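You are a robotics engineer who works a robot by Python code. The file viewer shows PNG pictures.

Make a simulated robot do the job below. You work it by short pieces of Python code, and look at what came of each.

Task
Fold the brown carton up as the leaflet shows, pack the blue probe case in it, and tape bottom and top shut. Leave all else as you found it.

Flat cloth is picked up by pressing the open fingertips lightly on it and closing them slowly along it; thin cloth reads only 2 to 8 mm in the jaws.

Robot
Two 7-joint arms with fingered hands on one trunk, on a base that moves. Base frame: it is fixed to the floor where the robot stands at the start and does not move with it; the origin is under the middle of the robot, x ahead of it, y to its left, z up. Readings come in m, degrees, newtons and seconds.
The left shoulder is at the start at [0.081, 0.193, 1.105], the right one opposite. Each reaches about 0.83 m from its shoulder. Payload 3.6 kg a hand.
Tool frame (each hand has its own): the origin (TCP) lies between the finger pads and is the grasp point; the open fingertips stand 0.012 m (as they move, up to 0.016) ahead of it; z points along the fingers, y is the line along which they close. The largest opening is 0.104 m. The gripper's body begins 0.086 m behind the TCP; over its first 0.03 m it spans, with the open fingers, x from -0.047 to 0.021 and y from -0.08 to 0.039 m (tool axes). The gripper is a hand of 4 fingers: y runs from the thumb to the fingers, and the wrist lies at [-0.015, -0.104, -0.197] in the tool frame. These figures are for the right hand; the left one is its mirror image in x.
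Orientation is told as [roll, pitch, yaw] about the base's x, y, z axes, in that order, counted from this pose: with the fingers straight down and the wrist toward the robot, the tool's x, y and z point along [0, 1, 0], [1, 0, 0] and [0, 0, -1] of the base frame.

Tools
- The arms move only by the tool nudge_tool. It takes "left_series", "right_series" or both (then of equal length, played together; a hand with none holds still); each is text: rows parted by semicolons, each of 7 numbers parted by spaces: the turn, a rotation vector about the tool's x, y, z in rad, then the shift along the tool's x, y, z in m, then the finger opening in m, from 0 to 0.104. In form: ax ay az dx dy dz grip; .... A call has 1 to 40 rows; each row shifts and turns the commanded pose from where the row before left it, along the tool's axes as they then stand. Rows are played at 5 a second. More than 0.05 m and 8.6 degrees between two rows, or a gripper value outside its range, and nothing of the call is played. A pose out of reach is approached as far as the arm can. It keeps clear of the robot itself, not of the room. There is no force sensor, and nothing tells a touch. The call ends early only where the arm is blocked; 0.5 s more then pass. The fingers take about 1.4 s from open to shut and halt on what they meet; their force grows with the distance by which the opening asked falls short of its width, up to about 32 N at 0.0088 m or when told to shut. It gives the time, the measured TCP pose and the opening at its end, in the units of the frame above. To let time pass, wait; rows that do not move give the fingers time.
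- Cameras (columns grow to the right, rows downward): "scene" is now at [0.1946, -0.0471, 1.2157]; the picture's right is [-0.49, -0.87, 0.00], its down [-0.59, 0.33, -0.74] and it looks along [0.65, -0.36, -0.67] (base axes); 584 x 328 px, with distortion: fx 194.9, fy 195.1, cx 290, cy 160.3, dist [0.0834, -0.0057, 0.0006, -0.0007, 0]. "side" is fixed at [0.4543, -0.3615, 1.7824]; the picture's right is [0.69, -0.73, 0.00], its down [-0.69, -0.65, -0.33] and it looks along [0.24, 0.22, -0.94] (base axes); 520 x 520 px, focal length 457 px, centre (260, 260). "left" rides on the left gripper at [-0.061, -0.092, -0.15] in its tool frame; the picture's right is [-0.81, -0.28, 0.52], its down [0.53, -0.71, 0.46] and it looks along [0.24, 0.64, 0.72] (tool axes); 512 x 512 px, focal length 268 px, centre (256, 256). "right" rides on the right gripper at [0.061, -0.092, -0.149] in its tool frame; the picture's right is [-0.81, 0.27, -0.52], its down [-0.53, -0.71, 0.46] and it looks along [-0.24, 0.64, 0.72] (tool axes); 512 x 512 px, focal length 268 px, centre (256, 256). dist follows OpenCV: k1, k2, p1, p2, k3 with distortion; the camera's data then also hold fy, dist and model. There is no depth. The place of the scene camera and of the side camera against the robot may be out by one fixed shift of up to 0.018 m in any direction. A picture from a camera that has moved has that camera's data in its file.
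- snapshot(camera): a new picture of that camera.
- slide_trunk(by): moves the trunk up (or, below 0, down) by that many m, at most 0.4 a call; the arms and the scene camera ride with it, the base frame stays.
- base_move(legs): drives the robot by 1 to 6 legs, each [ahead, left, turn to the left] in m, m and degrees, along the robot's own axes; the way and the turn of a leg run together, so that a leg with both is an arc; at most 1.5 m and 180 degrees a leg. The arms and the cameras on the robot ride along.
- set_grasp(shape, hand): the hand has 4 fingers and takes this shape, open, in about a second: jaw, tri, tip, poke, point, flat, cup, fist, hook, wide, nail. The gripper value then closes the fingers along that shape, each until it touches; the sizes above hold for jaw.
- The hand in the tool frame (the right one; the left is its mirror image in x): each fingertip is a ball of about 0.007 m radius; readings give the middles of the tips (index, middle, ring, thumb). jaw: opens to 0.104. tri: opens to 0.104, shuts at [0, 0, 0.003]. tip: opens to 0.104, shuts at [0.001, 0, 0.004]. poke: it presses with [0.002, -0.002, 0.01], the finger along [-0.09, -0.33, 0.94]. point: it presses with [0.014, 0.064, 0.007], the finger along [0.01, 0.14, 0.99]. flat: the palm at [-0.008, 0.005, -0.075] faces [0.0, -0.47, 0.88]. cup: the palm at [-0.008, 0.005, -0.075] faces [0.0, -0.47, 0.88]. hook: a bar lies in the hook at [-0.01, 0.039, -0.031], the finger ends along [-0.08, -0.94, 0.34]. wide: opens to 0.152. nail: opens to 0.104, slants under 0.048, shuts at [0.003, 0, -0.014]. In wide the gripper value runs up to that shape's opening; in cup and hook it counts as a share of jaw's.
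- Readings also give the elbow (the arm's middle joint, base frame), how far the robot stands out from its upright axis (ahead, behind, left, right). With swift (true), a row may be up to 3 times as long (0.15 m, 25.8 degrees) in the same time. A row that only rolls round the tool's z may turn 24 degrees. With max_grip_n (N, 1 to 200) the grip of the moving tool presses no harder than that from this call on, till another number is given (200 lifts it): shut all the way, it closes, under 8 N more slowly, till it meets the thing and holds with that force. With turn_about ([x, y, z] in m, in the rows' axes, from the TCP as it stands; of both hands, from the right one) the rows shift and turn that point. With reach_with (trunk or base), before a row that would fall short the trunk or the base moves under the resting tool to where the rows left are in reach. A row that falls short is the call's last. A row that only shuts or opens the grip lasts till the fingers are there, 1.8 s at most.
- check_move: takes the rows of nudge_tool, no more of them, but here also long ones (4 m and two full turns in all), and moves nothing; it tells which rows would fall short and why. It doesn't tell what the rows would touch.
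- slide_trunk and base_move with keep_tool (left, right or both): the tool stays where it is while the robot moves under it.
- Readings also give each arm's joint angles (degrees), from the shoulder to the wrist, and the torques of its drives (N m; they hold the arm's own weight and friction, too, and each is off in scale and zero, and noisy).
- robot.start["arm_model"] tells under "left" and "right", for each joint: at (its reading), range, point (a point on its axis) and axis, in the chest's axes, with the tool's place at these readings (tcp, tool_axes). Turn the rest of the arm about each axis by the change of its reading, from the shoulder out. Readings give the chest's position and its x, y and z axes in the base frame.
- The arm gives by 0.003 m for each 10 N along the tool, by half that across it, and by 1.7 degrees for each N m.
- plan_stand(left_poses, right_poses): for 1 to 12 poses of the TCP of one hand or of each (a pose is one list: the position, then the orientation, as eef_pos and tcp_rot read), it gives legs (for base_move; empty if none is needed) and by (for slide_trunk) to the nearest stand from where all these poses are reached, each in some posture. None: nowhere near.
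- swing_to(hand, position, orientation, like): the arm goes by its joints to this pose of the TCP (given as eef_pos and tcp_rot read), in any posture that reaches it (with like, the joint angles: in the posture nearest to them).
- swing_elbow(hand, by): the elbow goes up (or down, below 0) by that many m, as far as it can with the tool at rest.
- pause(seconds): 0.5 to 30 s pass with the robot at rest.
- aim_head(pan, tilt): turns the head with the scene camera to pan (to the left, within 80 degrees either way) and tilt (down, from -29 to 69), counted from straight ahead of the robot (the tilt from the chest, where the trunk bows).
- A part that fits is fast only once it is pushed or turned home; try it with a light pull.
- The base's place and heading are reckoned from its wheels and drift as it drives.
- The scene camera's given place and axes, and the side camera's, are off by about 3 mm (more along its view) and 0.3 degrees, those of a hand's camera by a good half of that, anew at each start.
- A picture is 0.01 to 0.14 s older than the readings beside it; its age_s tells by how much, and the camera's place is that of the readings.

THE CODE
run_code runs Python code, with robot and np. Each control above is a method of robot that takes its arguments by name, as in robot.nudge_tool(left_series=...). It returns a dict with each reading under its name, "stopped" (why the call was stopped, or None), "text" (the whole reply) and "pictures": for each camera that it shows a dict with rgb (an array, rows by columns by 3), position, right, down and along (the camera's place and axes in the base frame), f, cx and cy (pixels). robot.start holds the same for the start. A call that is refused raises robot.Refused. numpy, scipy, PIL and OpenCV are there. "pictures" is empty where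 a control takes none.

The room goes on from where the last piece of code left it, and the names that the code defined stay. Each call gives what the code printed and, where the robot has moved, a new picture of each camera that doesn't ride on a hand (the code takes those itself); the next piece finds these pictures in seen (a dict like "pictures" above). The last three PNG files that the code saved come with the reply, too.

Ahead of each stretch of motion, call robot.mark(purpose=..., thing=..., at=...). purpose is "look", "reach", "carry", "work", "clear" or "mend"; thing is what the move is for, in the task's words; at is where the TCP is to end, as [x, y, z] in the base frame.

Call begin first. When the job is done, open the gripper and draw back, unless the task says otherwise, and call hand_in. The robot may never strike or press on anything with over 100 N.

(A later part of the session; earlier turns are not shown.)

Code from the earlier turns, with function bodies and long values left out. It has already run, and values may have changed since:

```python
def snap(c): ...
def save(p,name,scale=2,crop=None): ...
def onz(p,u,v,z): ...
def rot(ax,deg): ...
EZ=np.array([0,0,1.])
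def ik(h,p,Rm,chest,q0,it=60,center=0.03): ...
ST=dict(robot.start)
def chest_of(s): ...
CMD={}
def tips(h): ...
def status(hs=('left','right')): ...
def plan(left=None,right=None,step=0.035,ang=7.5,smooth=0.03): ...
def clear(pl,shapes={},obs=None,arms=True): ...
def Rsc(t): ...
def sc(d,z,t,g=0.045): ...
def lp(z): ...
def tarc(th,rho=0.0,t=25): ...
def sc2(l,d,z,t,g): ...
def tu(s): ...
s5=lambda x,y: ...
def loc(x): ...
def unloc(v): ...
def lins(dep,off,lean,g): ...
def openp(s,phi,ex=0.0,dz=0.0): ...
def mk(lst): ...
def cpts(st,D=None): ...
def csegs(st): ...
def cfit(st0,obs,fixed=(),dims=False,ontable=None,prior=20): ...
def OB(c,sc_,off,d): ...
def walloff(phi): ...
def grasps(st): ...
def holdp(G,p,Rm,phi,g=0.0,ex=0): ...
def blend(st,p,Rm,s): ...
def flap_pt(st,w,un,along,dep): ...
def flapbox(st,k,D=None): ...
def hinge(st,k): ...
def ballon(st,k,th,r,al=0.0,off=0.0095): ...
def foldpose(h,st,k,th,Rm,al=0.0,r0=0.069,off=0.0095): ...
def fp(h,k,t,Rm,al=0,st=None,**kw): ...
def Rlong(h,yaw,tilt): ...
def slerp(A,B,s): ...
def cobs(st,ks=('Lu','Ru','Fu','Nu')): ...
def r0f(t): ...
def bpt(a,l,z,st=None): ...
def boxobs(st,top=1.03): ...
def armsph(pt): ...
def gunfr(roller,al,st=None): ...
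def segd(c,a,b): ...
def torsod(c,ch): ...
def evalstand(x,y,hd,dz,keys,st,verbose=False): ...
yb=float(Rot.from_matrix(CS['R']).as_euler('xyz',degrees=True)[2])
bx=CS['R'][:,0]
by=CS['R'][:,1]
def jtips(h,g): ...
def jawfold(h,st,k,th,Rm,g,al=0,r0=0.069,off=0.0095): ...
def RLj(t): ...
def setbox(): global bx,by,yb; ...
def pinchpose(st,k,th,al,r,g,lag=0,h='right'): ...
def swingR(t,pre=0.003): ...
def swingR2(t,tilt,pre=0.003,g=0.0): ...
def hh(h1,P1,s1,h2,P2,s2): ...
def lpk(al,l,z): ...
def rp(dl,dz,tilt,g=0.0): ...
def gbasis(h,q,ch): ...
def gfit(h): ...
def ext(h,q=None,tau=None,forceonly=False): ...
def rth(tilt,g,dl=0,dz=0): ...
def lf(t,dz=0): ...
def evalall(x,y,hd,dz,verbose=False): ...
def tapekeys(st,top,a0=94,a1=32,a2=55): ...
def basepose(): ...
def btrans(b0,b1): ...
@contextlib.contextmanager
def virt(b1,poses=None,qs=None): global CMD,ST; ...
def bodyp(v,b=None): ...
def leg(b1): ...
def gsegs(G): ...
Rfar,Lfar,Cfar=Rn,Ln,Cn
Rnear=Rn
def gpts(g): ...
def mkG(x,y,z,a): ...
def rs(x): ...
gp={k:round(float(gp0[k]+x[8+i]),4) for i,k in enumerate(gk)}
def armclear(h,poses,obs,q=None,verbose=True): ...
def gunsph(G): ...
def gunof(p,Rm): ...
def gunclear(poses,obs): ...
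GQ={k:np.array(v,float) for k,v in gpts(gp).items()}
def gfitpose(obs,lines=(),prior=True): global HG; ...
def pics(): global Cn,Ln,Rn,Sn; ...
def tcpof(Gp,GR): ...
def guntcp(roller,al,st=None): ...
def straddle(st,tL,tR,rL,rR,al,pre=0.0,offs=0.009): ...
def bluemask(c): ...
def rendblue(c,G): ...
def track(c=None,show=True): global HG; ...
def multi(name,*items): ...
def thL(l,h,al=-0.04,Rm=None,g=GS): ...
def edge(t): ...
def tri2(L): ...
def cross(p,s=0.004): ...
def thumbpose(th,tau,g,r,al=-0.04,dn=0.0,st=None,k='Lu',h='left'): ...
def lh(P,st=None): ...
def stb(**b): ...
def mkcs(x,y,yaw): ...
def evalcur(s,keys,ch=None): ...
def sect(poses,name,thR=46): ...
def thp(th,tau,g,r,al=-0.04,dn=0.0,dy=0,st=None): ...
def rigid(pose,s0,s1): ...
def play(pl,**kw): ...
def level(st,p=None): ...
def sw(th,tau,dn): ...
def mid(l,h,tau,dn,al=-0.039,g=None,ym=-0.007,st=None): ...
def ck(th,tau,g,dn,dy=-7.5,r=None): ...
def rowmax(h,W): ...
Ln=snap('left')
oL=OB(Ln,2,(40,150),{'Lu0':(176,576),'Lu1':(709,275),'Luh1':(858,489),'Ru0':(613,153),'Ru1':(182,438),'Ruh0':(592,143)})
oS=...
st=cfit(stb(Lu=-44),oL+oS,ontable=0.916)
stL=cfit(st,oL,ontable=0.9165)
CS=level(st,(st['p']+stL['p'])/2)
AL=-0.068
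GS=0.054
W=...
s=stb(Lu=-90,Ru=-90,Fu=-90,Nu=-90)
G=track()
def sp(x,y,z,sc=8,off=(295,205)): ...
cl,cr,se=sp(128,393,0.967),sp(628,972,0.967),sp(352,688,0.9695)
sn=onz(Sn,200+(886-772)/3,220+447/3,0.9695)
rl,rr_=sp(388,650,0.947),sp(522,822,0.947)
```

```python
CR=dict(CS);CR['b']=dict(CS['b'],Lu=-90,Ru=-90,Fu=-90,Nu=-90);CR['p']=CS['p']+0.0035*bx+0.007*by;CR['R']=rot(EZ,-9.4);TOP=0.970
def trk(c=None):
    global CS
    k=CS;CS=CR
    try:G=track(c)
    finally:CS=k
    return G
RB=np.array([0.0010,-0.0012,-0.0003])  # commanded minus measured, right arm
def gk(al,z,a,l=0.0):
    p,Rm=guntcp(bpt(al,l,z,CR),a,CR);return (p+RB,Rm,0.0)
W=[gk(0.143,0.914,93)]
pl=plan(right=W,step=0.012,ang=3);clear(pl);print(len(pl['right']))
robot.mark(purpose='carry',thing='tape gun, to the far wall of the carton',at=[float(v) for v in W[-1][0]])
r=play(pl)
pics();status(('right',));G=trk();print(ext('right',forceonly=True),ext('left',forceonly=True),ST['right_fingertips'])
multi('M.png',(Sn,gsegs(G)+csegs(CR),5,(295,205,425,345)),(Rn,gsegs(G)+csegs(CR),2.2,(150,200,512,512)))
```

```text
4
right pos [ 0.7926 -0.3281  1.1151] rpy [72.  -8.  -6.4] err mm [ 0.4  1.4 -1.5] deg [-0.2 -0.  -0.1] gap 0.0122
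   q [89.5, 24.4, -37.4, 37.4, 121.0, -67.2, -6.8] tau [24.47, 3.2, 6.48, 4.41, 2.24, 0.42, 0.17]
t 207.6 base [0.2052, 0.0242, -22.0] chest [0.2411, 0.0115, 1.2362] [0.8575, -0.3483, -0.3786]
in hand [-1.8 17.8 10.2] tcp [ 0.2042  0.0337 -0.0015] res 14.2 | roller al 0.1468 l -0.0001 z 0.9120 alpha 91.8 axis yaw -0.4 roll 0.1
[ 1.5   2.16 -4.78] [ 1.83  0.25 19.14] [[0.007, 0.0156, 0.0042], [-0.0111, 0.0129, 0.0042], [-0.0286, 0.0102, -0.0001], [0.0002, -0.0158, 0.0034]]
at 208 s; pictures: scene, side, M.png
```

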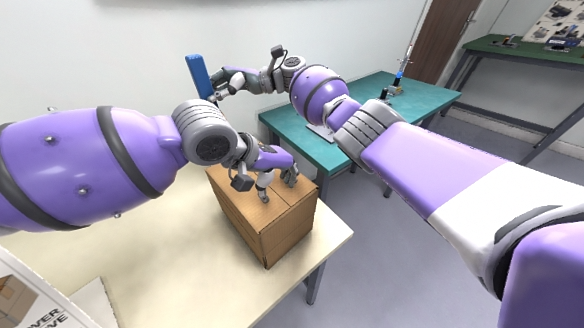

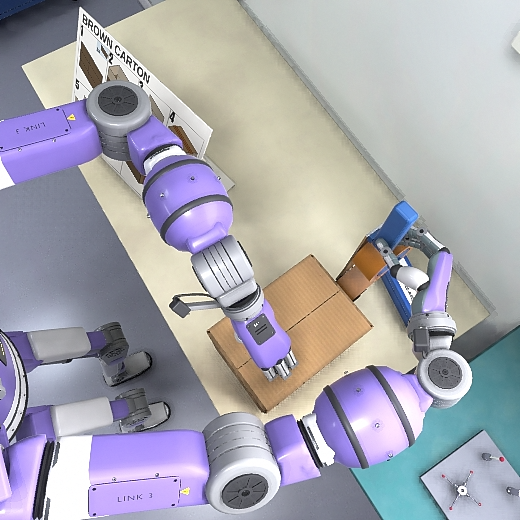

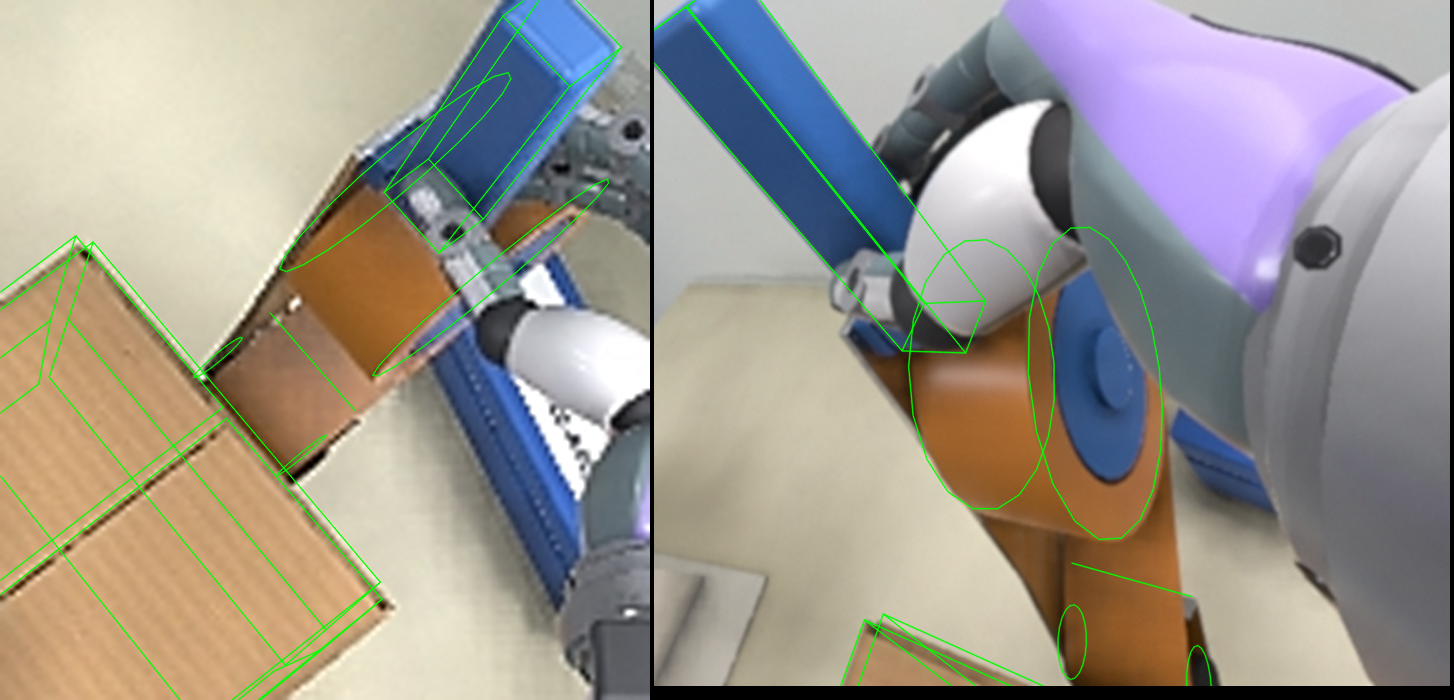

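```python
RB=np.array([0.0,-0.0012,0.001])
W=[gk(0.134,0.9135,93),gk(0.126,0.9135,94),gk(0.120,0.9135,95)]
robot.mark(purpose='work',thing='tape, pressed on the far wall of the carton',at=[float(v) for v in W[-1][0]])
r=play({'right':W})
pics();status(('right',));G=trk();print(ext('right',forceonly=True),ext('left',forceonly=True),ST['right_fingertips'])
multi('M.png',(Sn,gsegs(G)+csegs(CR),5,(295,205,425,345)),(Rn,gsegs(G)+csegs(CR),2.2,(150,200,512,512)))
```

```text
right pos [ 0.7753 -0.3263  1.1153] rpy [71.7 -5.  -6. ] err mm [-2.2 -0.1  0.3] deg [-0.4 -0.2  0. ] gap 0.0118
   q [86.9, 28.2, -38.4, 46.0, 119.8, -65.8, 0.3] tau [23.3, 3.24, 7.38, 3.92, 2.15, 0.33, 0.21]
t 208.9 base [0.2052, 0.0243, -22.0] chest [0.2412, 0.0119, 1.2361] [0.8575, -0.3483, -0.3786]
in hand [-2.9 18.5  6.1] tcp [ 0.2056  0.0319 -0.001 ] res 11.3 | roller al 0.1354 l -0.0004 z 0.9101 alpha 90.6 axis yaw -0.4 roll 0.4
[ 2.4   1.8  -4.49] [ 1.07  3.83 17.9 ] [[0.0058, 0.0155, 0.0026], [-0.0111, 0.0129, 0.0042], [-0.0279, 0.0122, -0.0008], [-0.0019, -0.0171, 0.0033]]
at 209 s; pictures: scene, side, M.png
```

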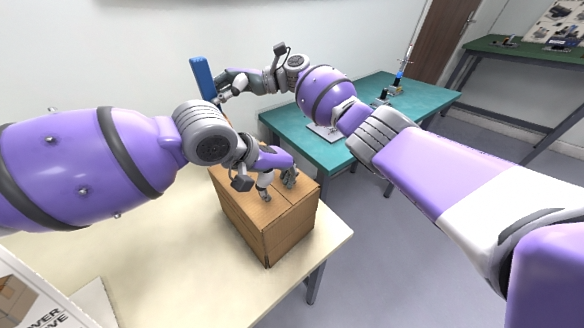

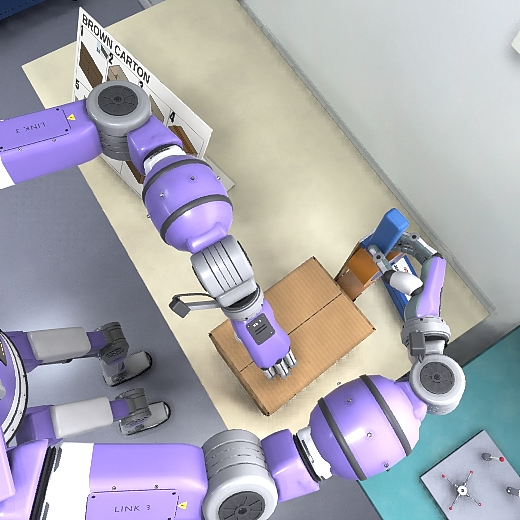

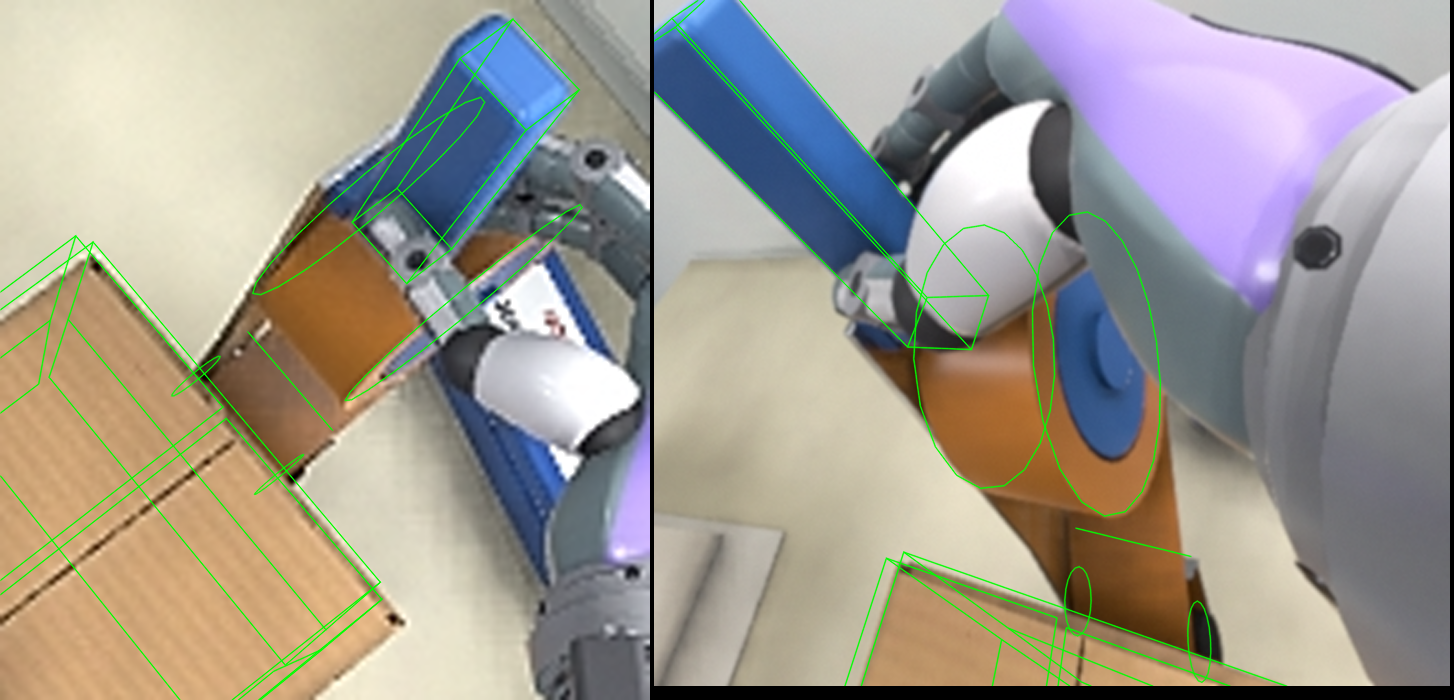

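```python
status(('left',));print(ST['left_fingertips'])
p,Rm,g=CMD['right'];ay=CR['R'][:,1]
W=[(p-0.001*ay,rot(ay,2)@Rm,0.0),(p-0.002*ay,rot(ay,4)@Rm,0.0)]
print([( (gunof(w[0],w[1])['p']-CR['p'])@CR['R']).round(4) for w in W])
r=play({'right':W})
pics();status(('right',));G=trk();print(ext('right',forceonly=True),ext('right'),ext('left',forceonly=True),ST['right_fingertips'])
multi('M.png',(Sn,gsegs(G)+csegs(CR),5,(295,205,425,345)),(Rn,gsegs(G)+csegs(CR),2.2,(150,200,512,512)))
```

```text
left pos [ 0.5345 -0.2919  0.9799] rpy [ -0.1  -0.2 -99.3] err mm [-2.5 -1.1  8.1] deg [-0.2  0.1  0. ] gap 0.047
   q [102.0, 10.3, -87.8, 96.0, 73.8, -54.7, 10.2] tau [8.15, -0.16, -0.32, 1.62, 0.03, -0.63, -0.04]
t 208.9 base [0.2052, 0.0243, -22.0] chest [0.2412, 0.0119, 1.2361] [0.8575, -0.3483, -0.3786]
[[-0.0054, 0.0302, 0.0028], [0.0112, 0.0311, 0.0031], [0.0273, 0.0352, 0.0013], [0.0012, -0.028, 0.0022]]
[array([ 0.1295,  0.0006, -0.0047]), array([ 0.1225, -0.0004, -0.0031])]
right pos [ 0.7769 -0.3277  1.1157] rpy [72.  -1.2 -6.1] err mm [-0.3  0.5  0.7] deg [-0.4 -0.4 -0. ] gap 0.0118
   q [88.4, 28.2, -39.7, 44.7, 118.9, -67.3, 4.0] tau [22.89, 3.72, 7.3, 4.24, 2.18, 0.31, 0.34]
t 209.8 base [0.2052, 0.0243, -22.0] chest [0.2412, 0.0116, 1.2362] [0.8575, -0.3483, -0.3787]
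in hand [-3.8 19.4  2. ] tcp [0.2068 0.0351 0.0007] res 10.2 | roller al 0.1351 l 0.0008 z 0.9091 alpha 90.3 axis yaw -0.7 roll 1.4
[ 2.52  1.67 -4.87] [-6.05  6.7  -2.09 -0.88  0.1  -2.24] [ 1.2   1.84 18.53] [[0.0064, 0.0137, 0.0027], [-0.0107, 0.0145, 0.0047], [-0.0275, 0.0122, -0.0006], [-0.0029, -0.0169, 0.0033]]
at 210 s; pictures: scene, side, M.png
```

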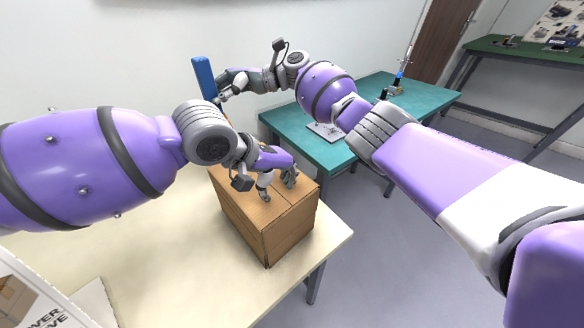

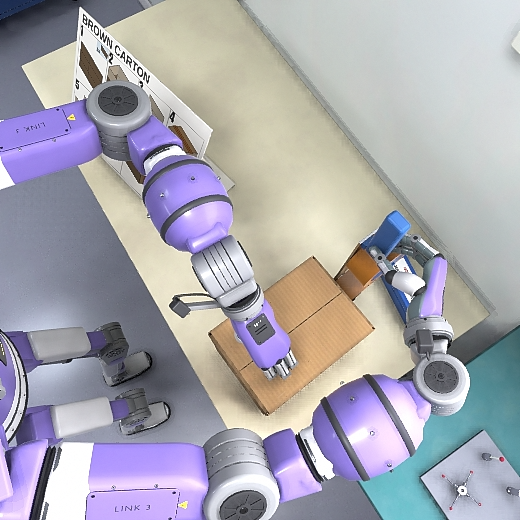

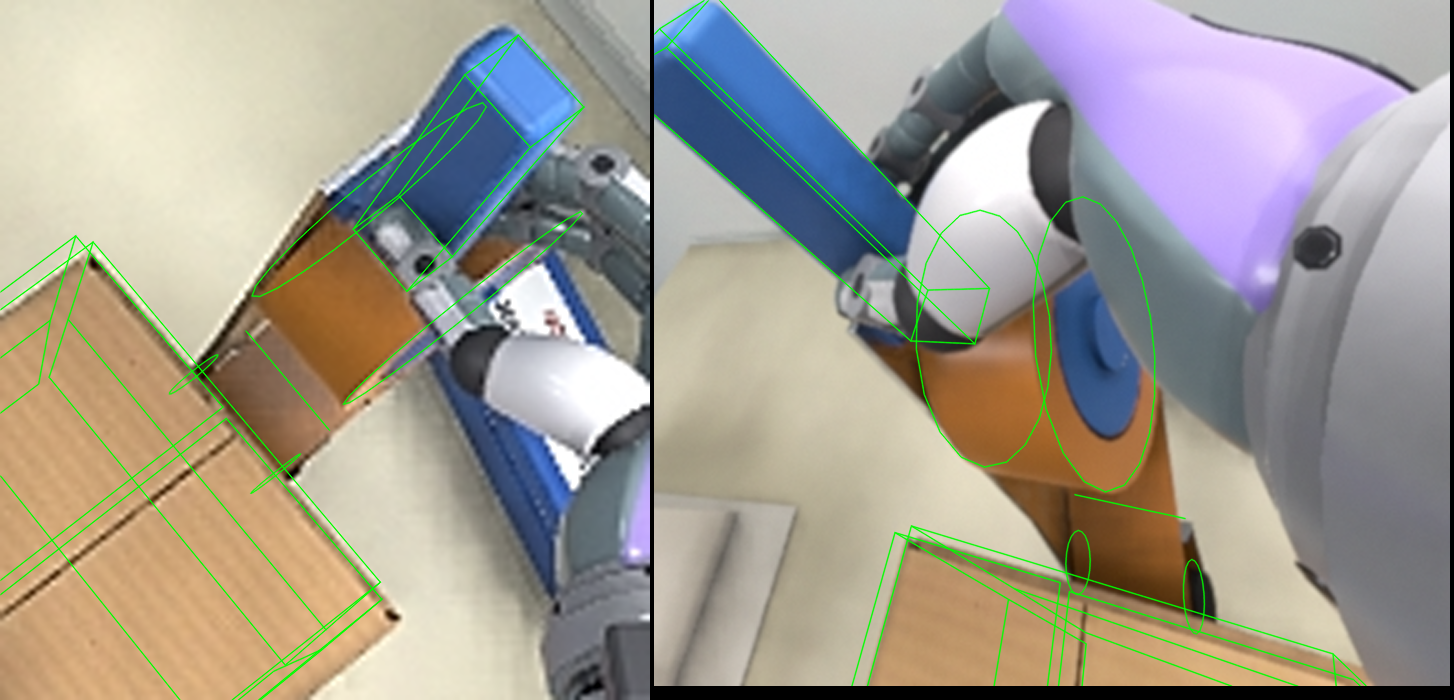

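```python
p,Rm,g=CMD['right'];R2=rot(ay,2.5)@Rm
W=[(p-0.001*ay,R2,0.0),(p-0.001*ay,R2,0.0)]+[(p-0.002*ay+dz*EZ,R2,0.0) for dz in(0.008,0.016,0.024,0.032)]
robot.mark(purpose='work',thing='tape, drawn up the far wall of the carton',at=[float(v) for v in W[-1][0]])
r=play({'right':W})
pics();status(('right',));G=trk();print(ext('right',forceonly=True),ext('left',forceonly=True),ST['right_fingertips'],ST['left_fingertips'])
multi('M.png',(Sn,[],5,(295,205,425,345)),(Rn,[],3,(250,260,512,512)))
```

```text
right pos [ 0.775  -0.3287  1.1471] rpy [72.3  1.8 -5.7] err mm [-1.9  1.4  0.1] deg [-0.2  0.1  0.4] gap 0.0117
   q [92.6, 28.1, -40.5, 43.7, 117.3, -70.0, 9.5] tau [24.17, 1.86, 7.5, 3.82, 2.27, 0.29, 0.32]
t 211.5 base [0.2052, 0.0243, -22.0] chest [0.2412, 0.0117, 1.2361] [0.8575, -0.3483, -0.3787]
in hand [-5.9 20.1 -1. ] tcp [ 0.2045  0.0325 -0.0003] res 8.7 | roller al 0.1372 l 0.0041 z 0.9428 alpha 89.9 axis yaw -2.0 roll 2.3
[ 2.47  0.8  -5.13] [ 1.23  2.17 17.75] [[0.0106, 0.0129, 0.0029], [-0.0107, 0.0145, 0.0047], [-0.0271, 0.0132, 0.0001], [0.0004, -0.0171, 0.0032]] [[-0.0054, 0.0294, 0.0046], [0.0114, 0.0334, 0.0031], [0.0273, 0.0352, 0.0013], [-0.0003, -0.0301, 0.002]]
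at 211 s; pictures: scene, side, M.png
```

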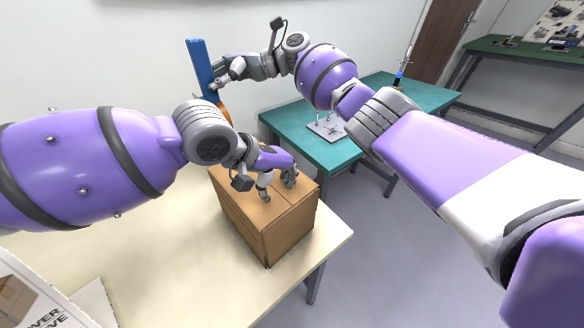

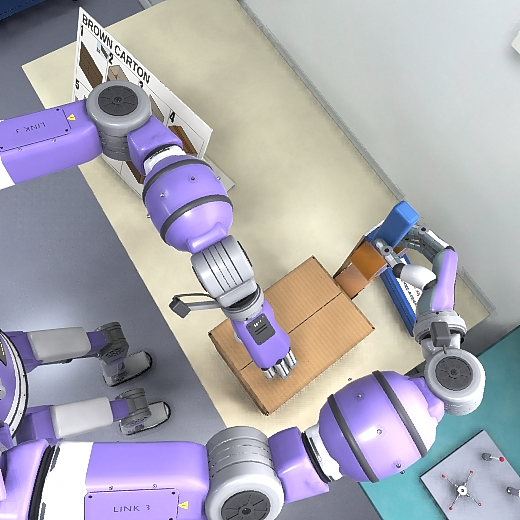

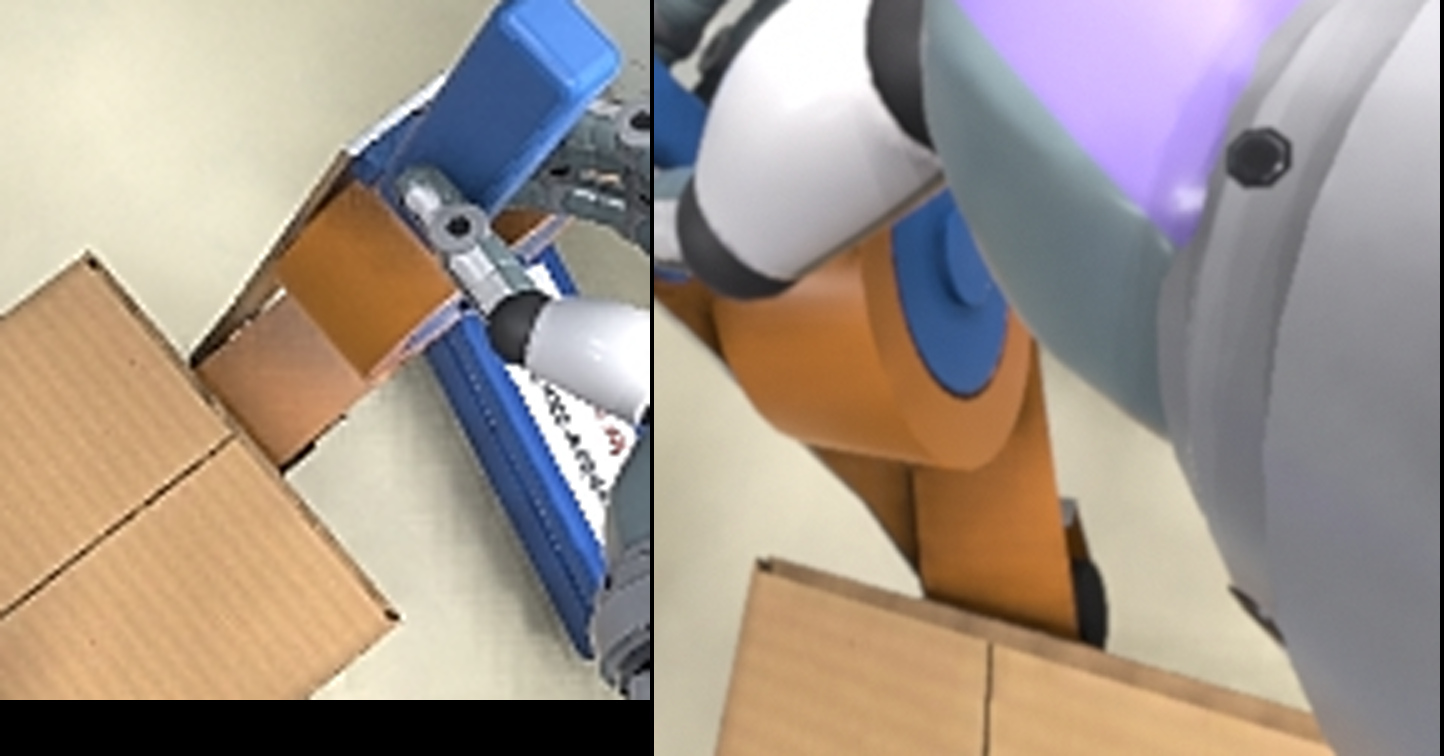

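```python
ims=[np.asarray(snap('right')['rgb']).astype(float) for _ in range(4)]
A=dict(Rn);A['rgb']=np.clip((np.mean(ims,0)/255)**0.6*255,0,255).astype(np.uint8)
multi('M.png',(A,[],9,(330,400,430,490)),(Cn,[],9,(185,85,265,175)))
save(Ln,'L.png',4,(20,360,160,512))
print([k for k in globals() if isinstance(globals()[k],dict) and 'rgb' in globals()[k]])
```

```text
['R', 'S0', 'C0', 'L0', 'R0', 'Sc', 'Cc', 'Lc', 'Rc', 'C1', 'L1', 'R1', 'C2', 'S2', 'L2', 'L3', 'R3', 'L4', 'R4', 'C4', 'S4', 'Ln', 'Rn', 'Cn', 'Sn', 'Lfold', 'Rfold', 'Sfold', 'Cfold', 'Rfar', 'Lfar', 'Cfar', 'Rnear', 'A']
at 211 s; pictures: M.png, L.png
```

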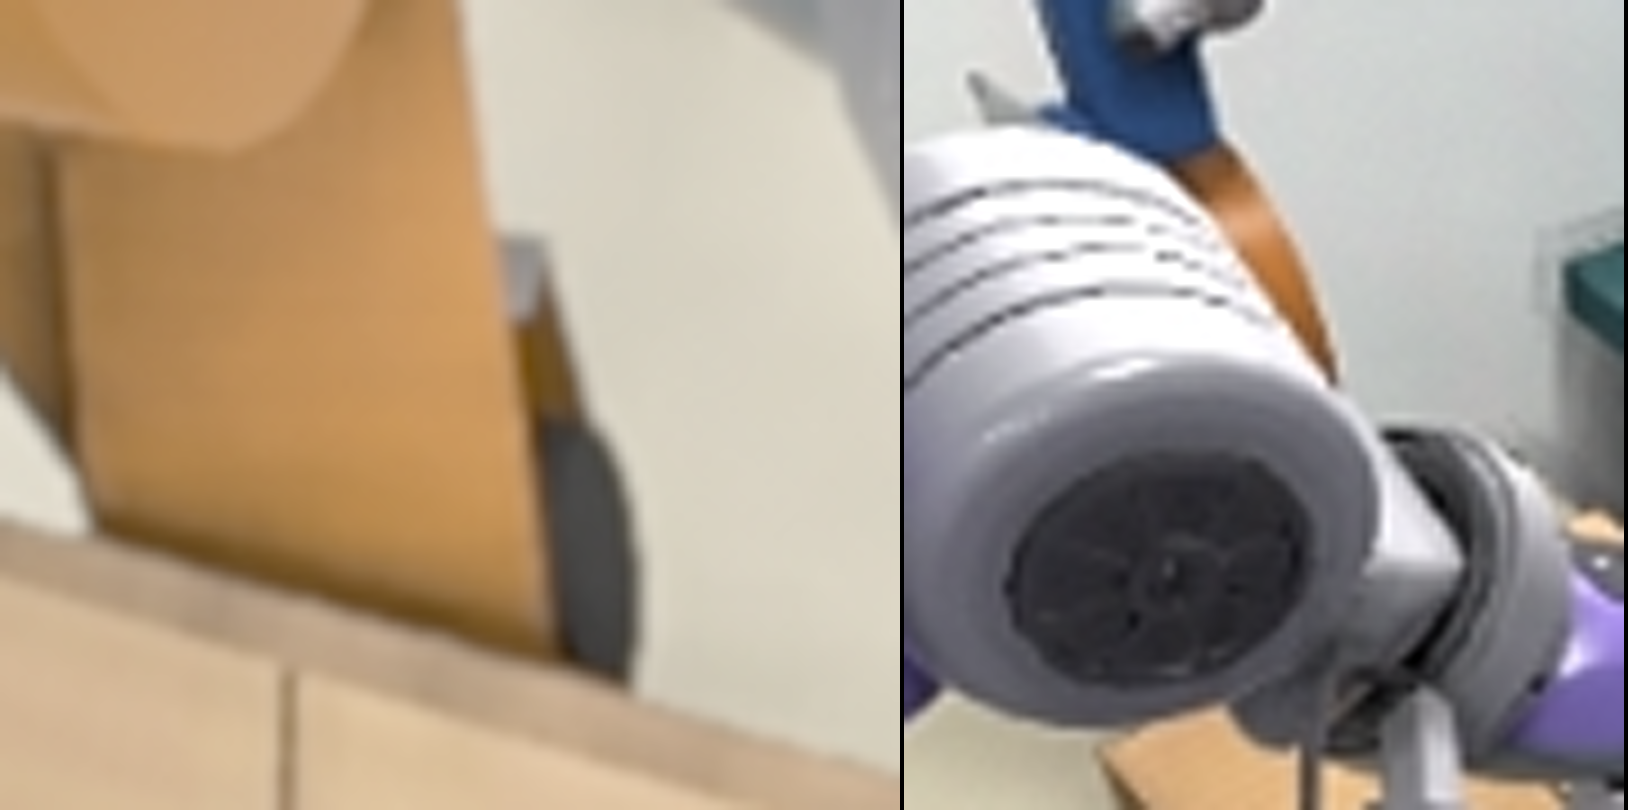

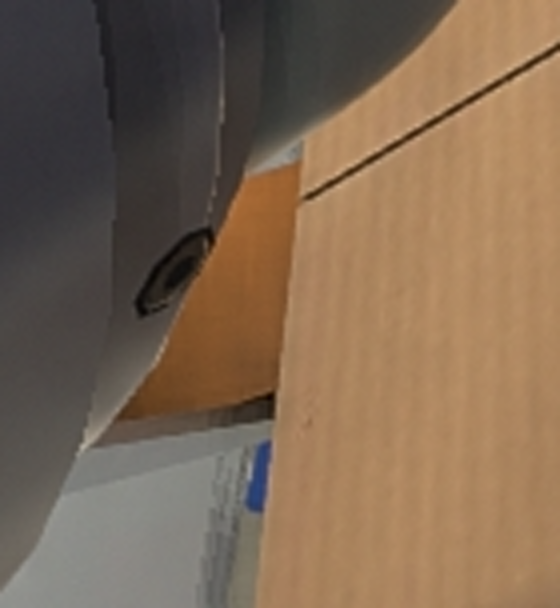

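```python
save(Rnear,'A.png',2);save(Rfar,'B.png',2);save(Lfar,'D.png',1.5)
```

```text
at 211 s; pictures: A.png, B.png, D.png
```

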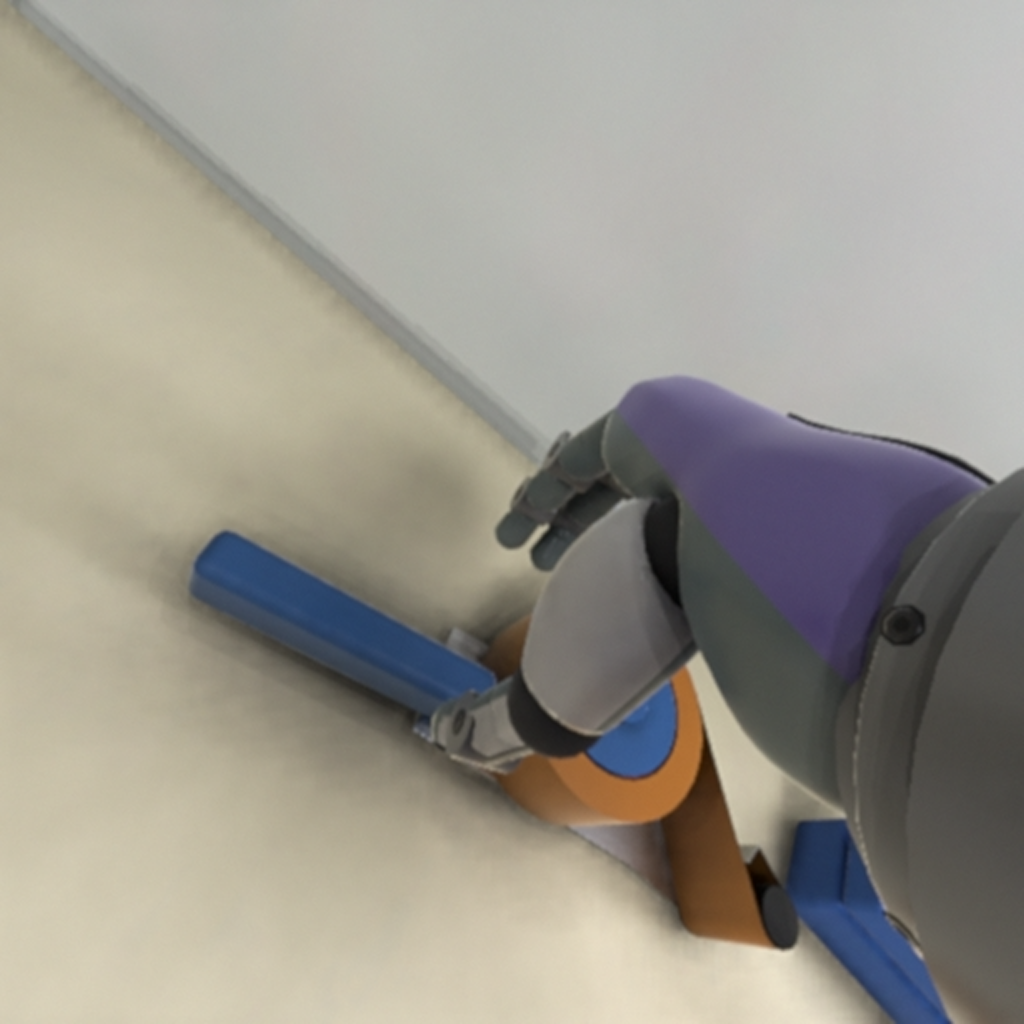

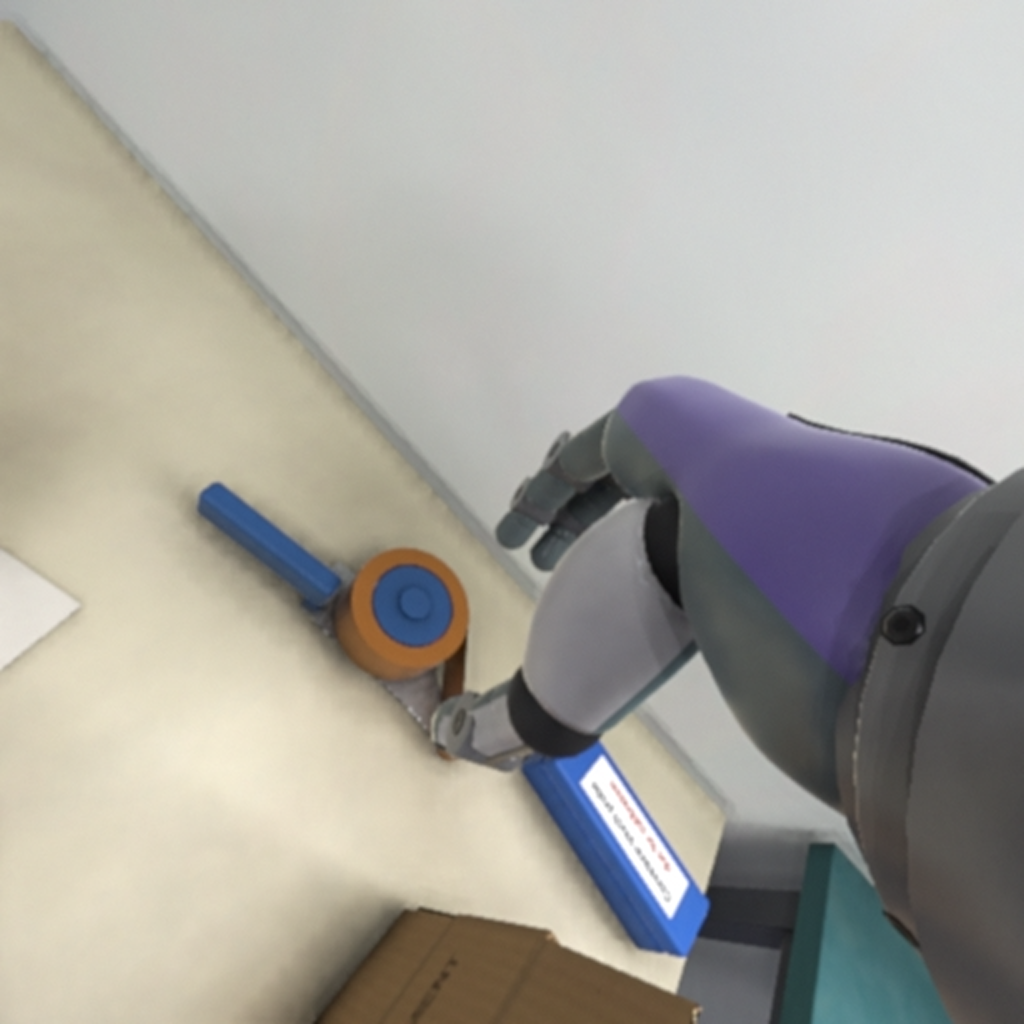

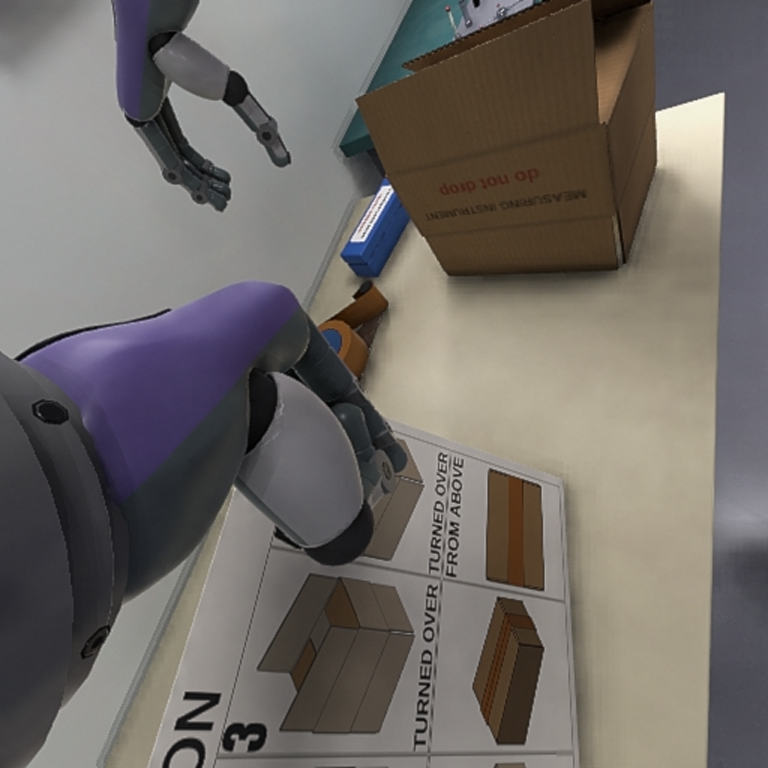

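```python
p,Rm,g=CMD['right']
W=[(p-0.015*EZ-0.001*ay,Rm,0.0),(p-0.030*EZ-0.002*ay,Rm,0.0),(p-0.030*EZ-0.003*ay-0.003*bx,rot(ay,3)@Rm,0.0),(p-0.030*EZ-0.003*ay-0.006*bx,rot(ay,6)@Rm,0.0),(p-0.030*EZ-0.003*ay-0.008*bx,rot(ay,8)@Rm,0.0)]
robot.mark(purpose='work',thing='tape, pressed on the far wall of the carton',at=[float(v) for v in W[-1][0]])
r=play({'right':W})
pics();status(('right',));G=trk();print(ext('right',forceonly=True),ext('left',forceonly=True),ST['right_fingertips'],ST['left_fingertips'])
multi('M.png',(Sn,[],5,(295,205,425,345)),(Rn,gsegs(G),2.4,(150,200,512,512)))
```

```text
right pos [ 0.7678 -0.3322  1.117 ] rpy [72.4  8.4 -5.9] err mm [-0.7 -0.4 -0. ] deg [-0.7 -1.2  0.2] gap 0.012
   q [91.4, 28.4, -41.8, 42.7, 115.6, -72.0, 13.5] tau [21.55, 3.53, 6.79, 3.78, 2.12, -0.51, 0.63]
t 213.0 base [0.2052, 0.0243, -22.0] chest [0.2414, 0.0117, 1.2362] [0.8574, -0.3483, -0.3788]
in hand [-8.7 20.  -9.4] tcp [0.2043 0.0327 0.0004] res 5.7 | roller al 0.1381 l -0.0017 z 0.9117 alpha 87.8 axis yaw -3.7 roll 2.0
[ 5.49  0.88 -4.63] [ 0.78  1.93 17.58] [[0.0053, 0.0124, 0.0022], [-0.0104, 0.0148, 0.0037], [-0.0277, 0.0162, 0.0004], [-0.0031, -0.0172, 0.0029]] [[-0.0054, 0.0294, 0.0046], [0.0114, 0.0334, 0.0031], [0.0273, 0.0352, 0.0013], [-0.0003, -0.0301, 0.002]]
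at 213 s; pictures: scene, side, M.png
```

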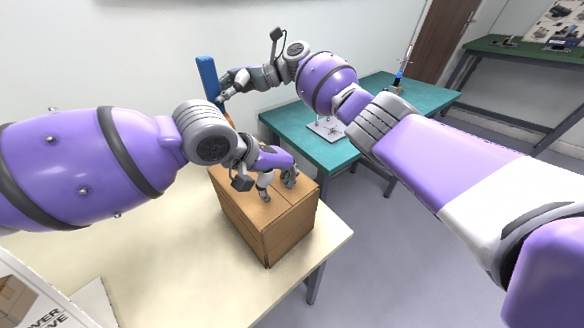

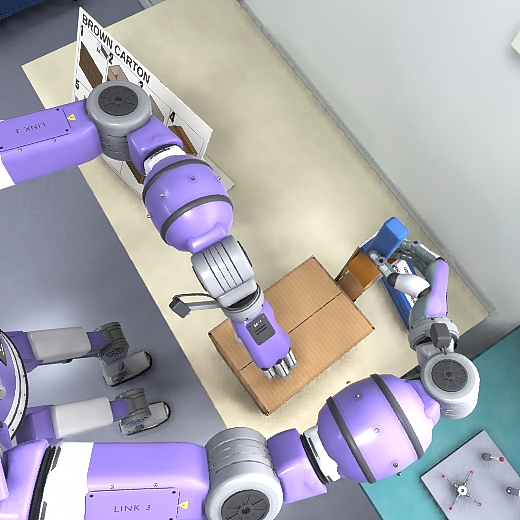

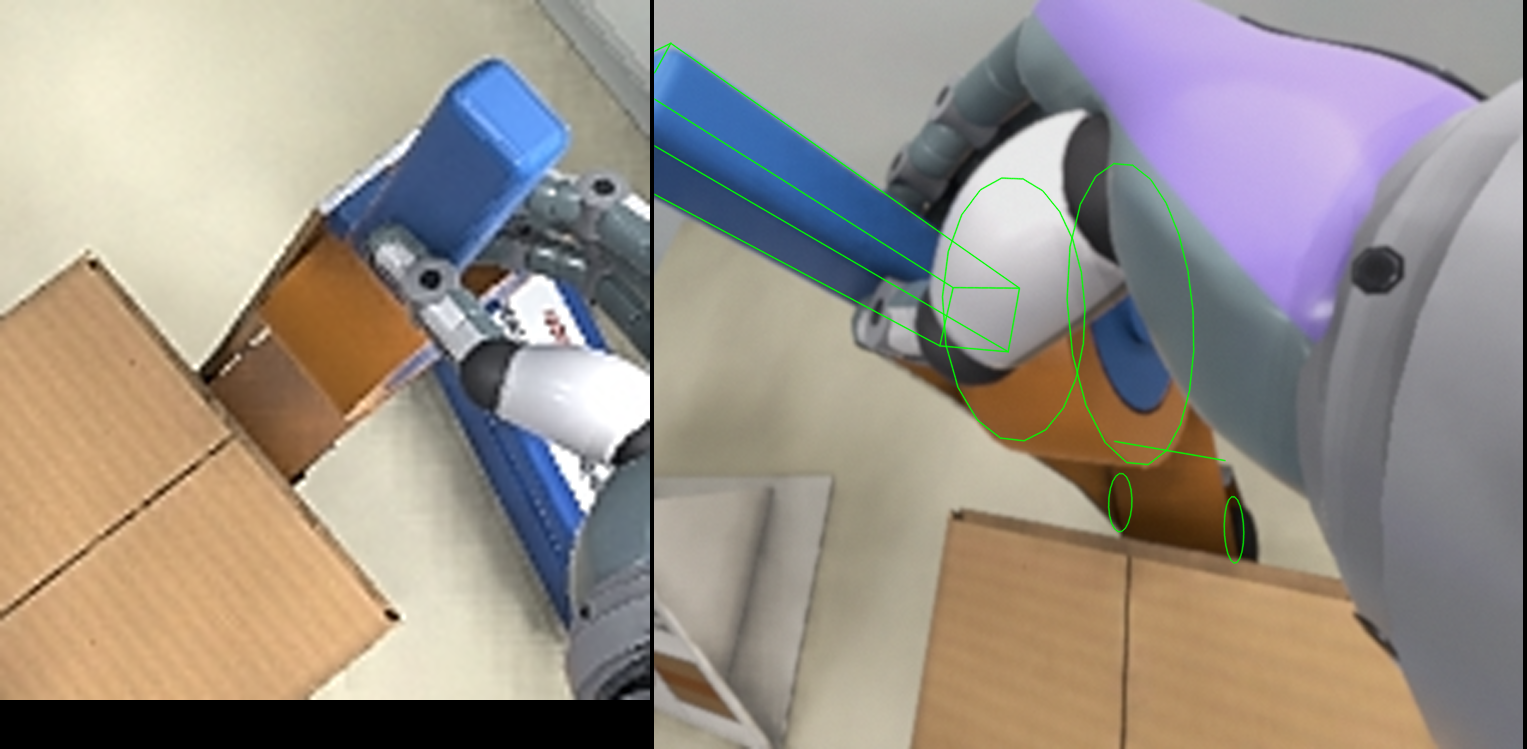

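```python
def avg(c,n=4,gam=0.6):
    P=snap(c);ims=[np.asarray(P['rgb']).astype(float)]+[np.asarray(snap(c)['rgb']).astype(float) for _ in range(n-1)]
    A=dict(P);A['rgb']=np.clip((np.mean(ims,0)/255)**gam*255,0,255).astype(np.uint8);return A
A=avg('right',2)
multi('M.png',(A,[],10,(345,370,425,450)),(avg('side',2),[],14,(325,265,375,315)))
print(np.round(ext('right'),2))
```

```text
[-2.81  5.99 -1.54 -1.11 -0.47 -2.1 ]
at 213 s; pictures: M.png
```

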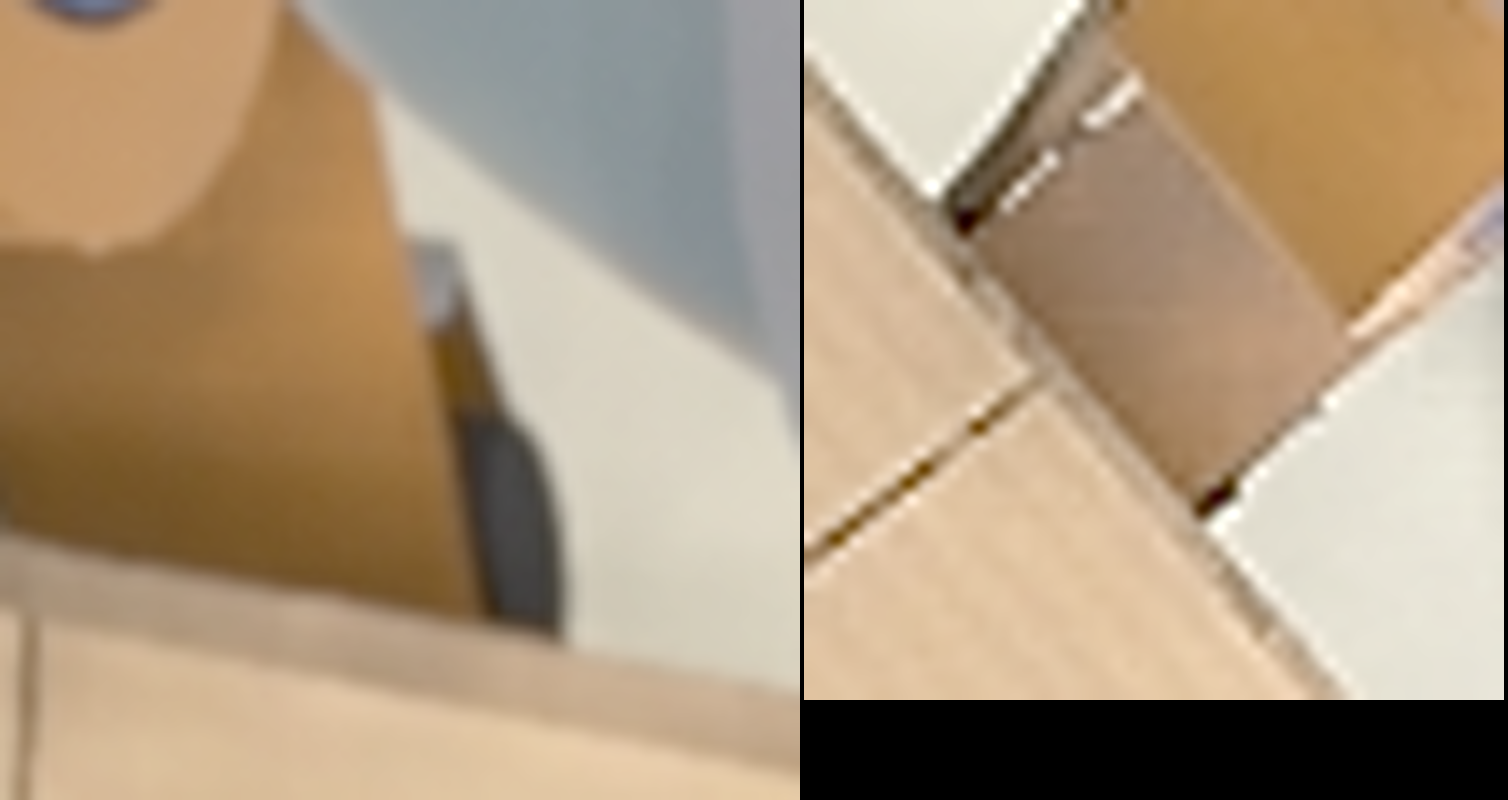

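```python
p,Rm,g=CMD['right']
W=[(p+dz*EZ,Rm,0.0) for dz in(0.006,0.014,0.022,0.030,0.038)]
robot.mark(purpose='work',thing='tape, drawn up the far wall of the carton',at=[float(v) for v in W[-1][0]])
r=play({'right':W})
pics();status(('right',));G=trk();print(ext('right',forceonly=True),ext('left',forceonly=True),ST['right_fingertips'],ST['left_fingertips'])
A=avg('right',2)
multi('M.png',(A,[],5,(290,330,450,490)),(avg('side',2),[],10,(320,255,390,325)))
```

```text
right pos [ 0.7678 -0.3311  1.1551] rpy [72.7  8.7 -5.8] err mm [-0.7  0.7  0.1] deg [-0.4 -1.   0.3] gap 0.0121
   q [94.6, 29.0, -41.4, 44.4, 114.7, -73.3, 18.2] tau [22.37, 3.3, 7.17, 3.7, 2.16, -0.08, 0.7]
t 214.4 base [0.2052, 0.0243, -22.0] chest [0.2414, 0.0117, 1.2362] [0.8574, -0.3483, -0.3788]
in hand [-9.2 19.6 -9.8] tcp [ 0.2031  0.0332 -0.0009] res 5.9 | roller al 0.1378 l 0.0005 z 0.9511 alpha 87.7 axis yaw -4.1 roll 1.9
[ 4.22  1.2  -5.02] [ 1.03  2.99 18.9 ] [[0.003, 0.0135, 0.0035], [-0.0108, 0.0161, 0.0057], [-0.0279, 0.0182, -0.0004], [-0.0009, -0.0174, 0.0028]] [[-0.0054, 0.0294, 0.0046], [0.0114, 0.0334, 0.0031], [0.0273, 0.0352, 0.0013], [-0.0003, -0.0301, 0.002]]
at 214 s; pictures: scene, side, M.png
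```

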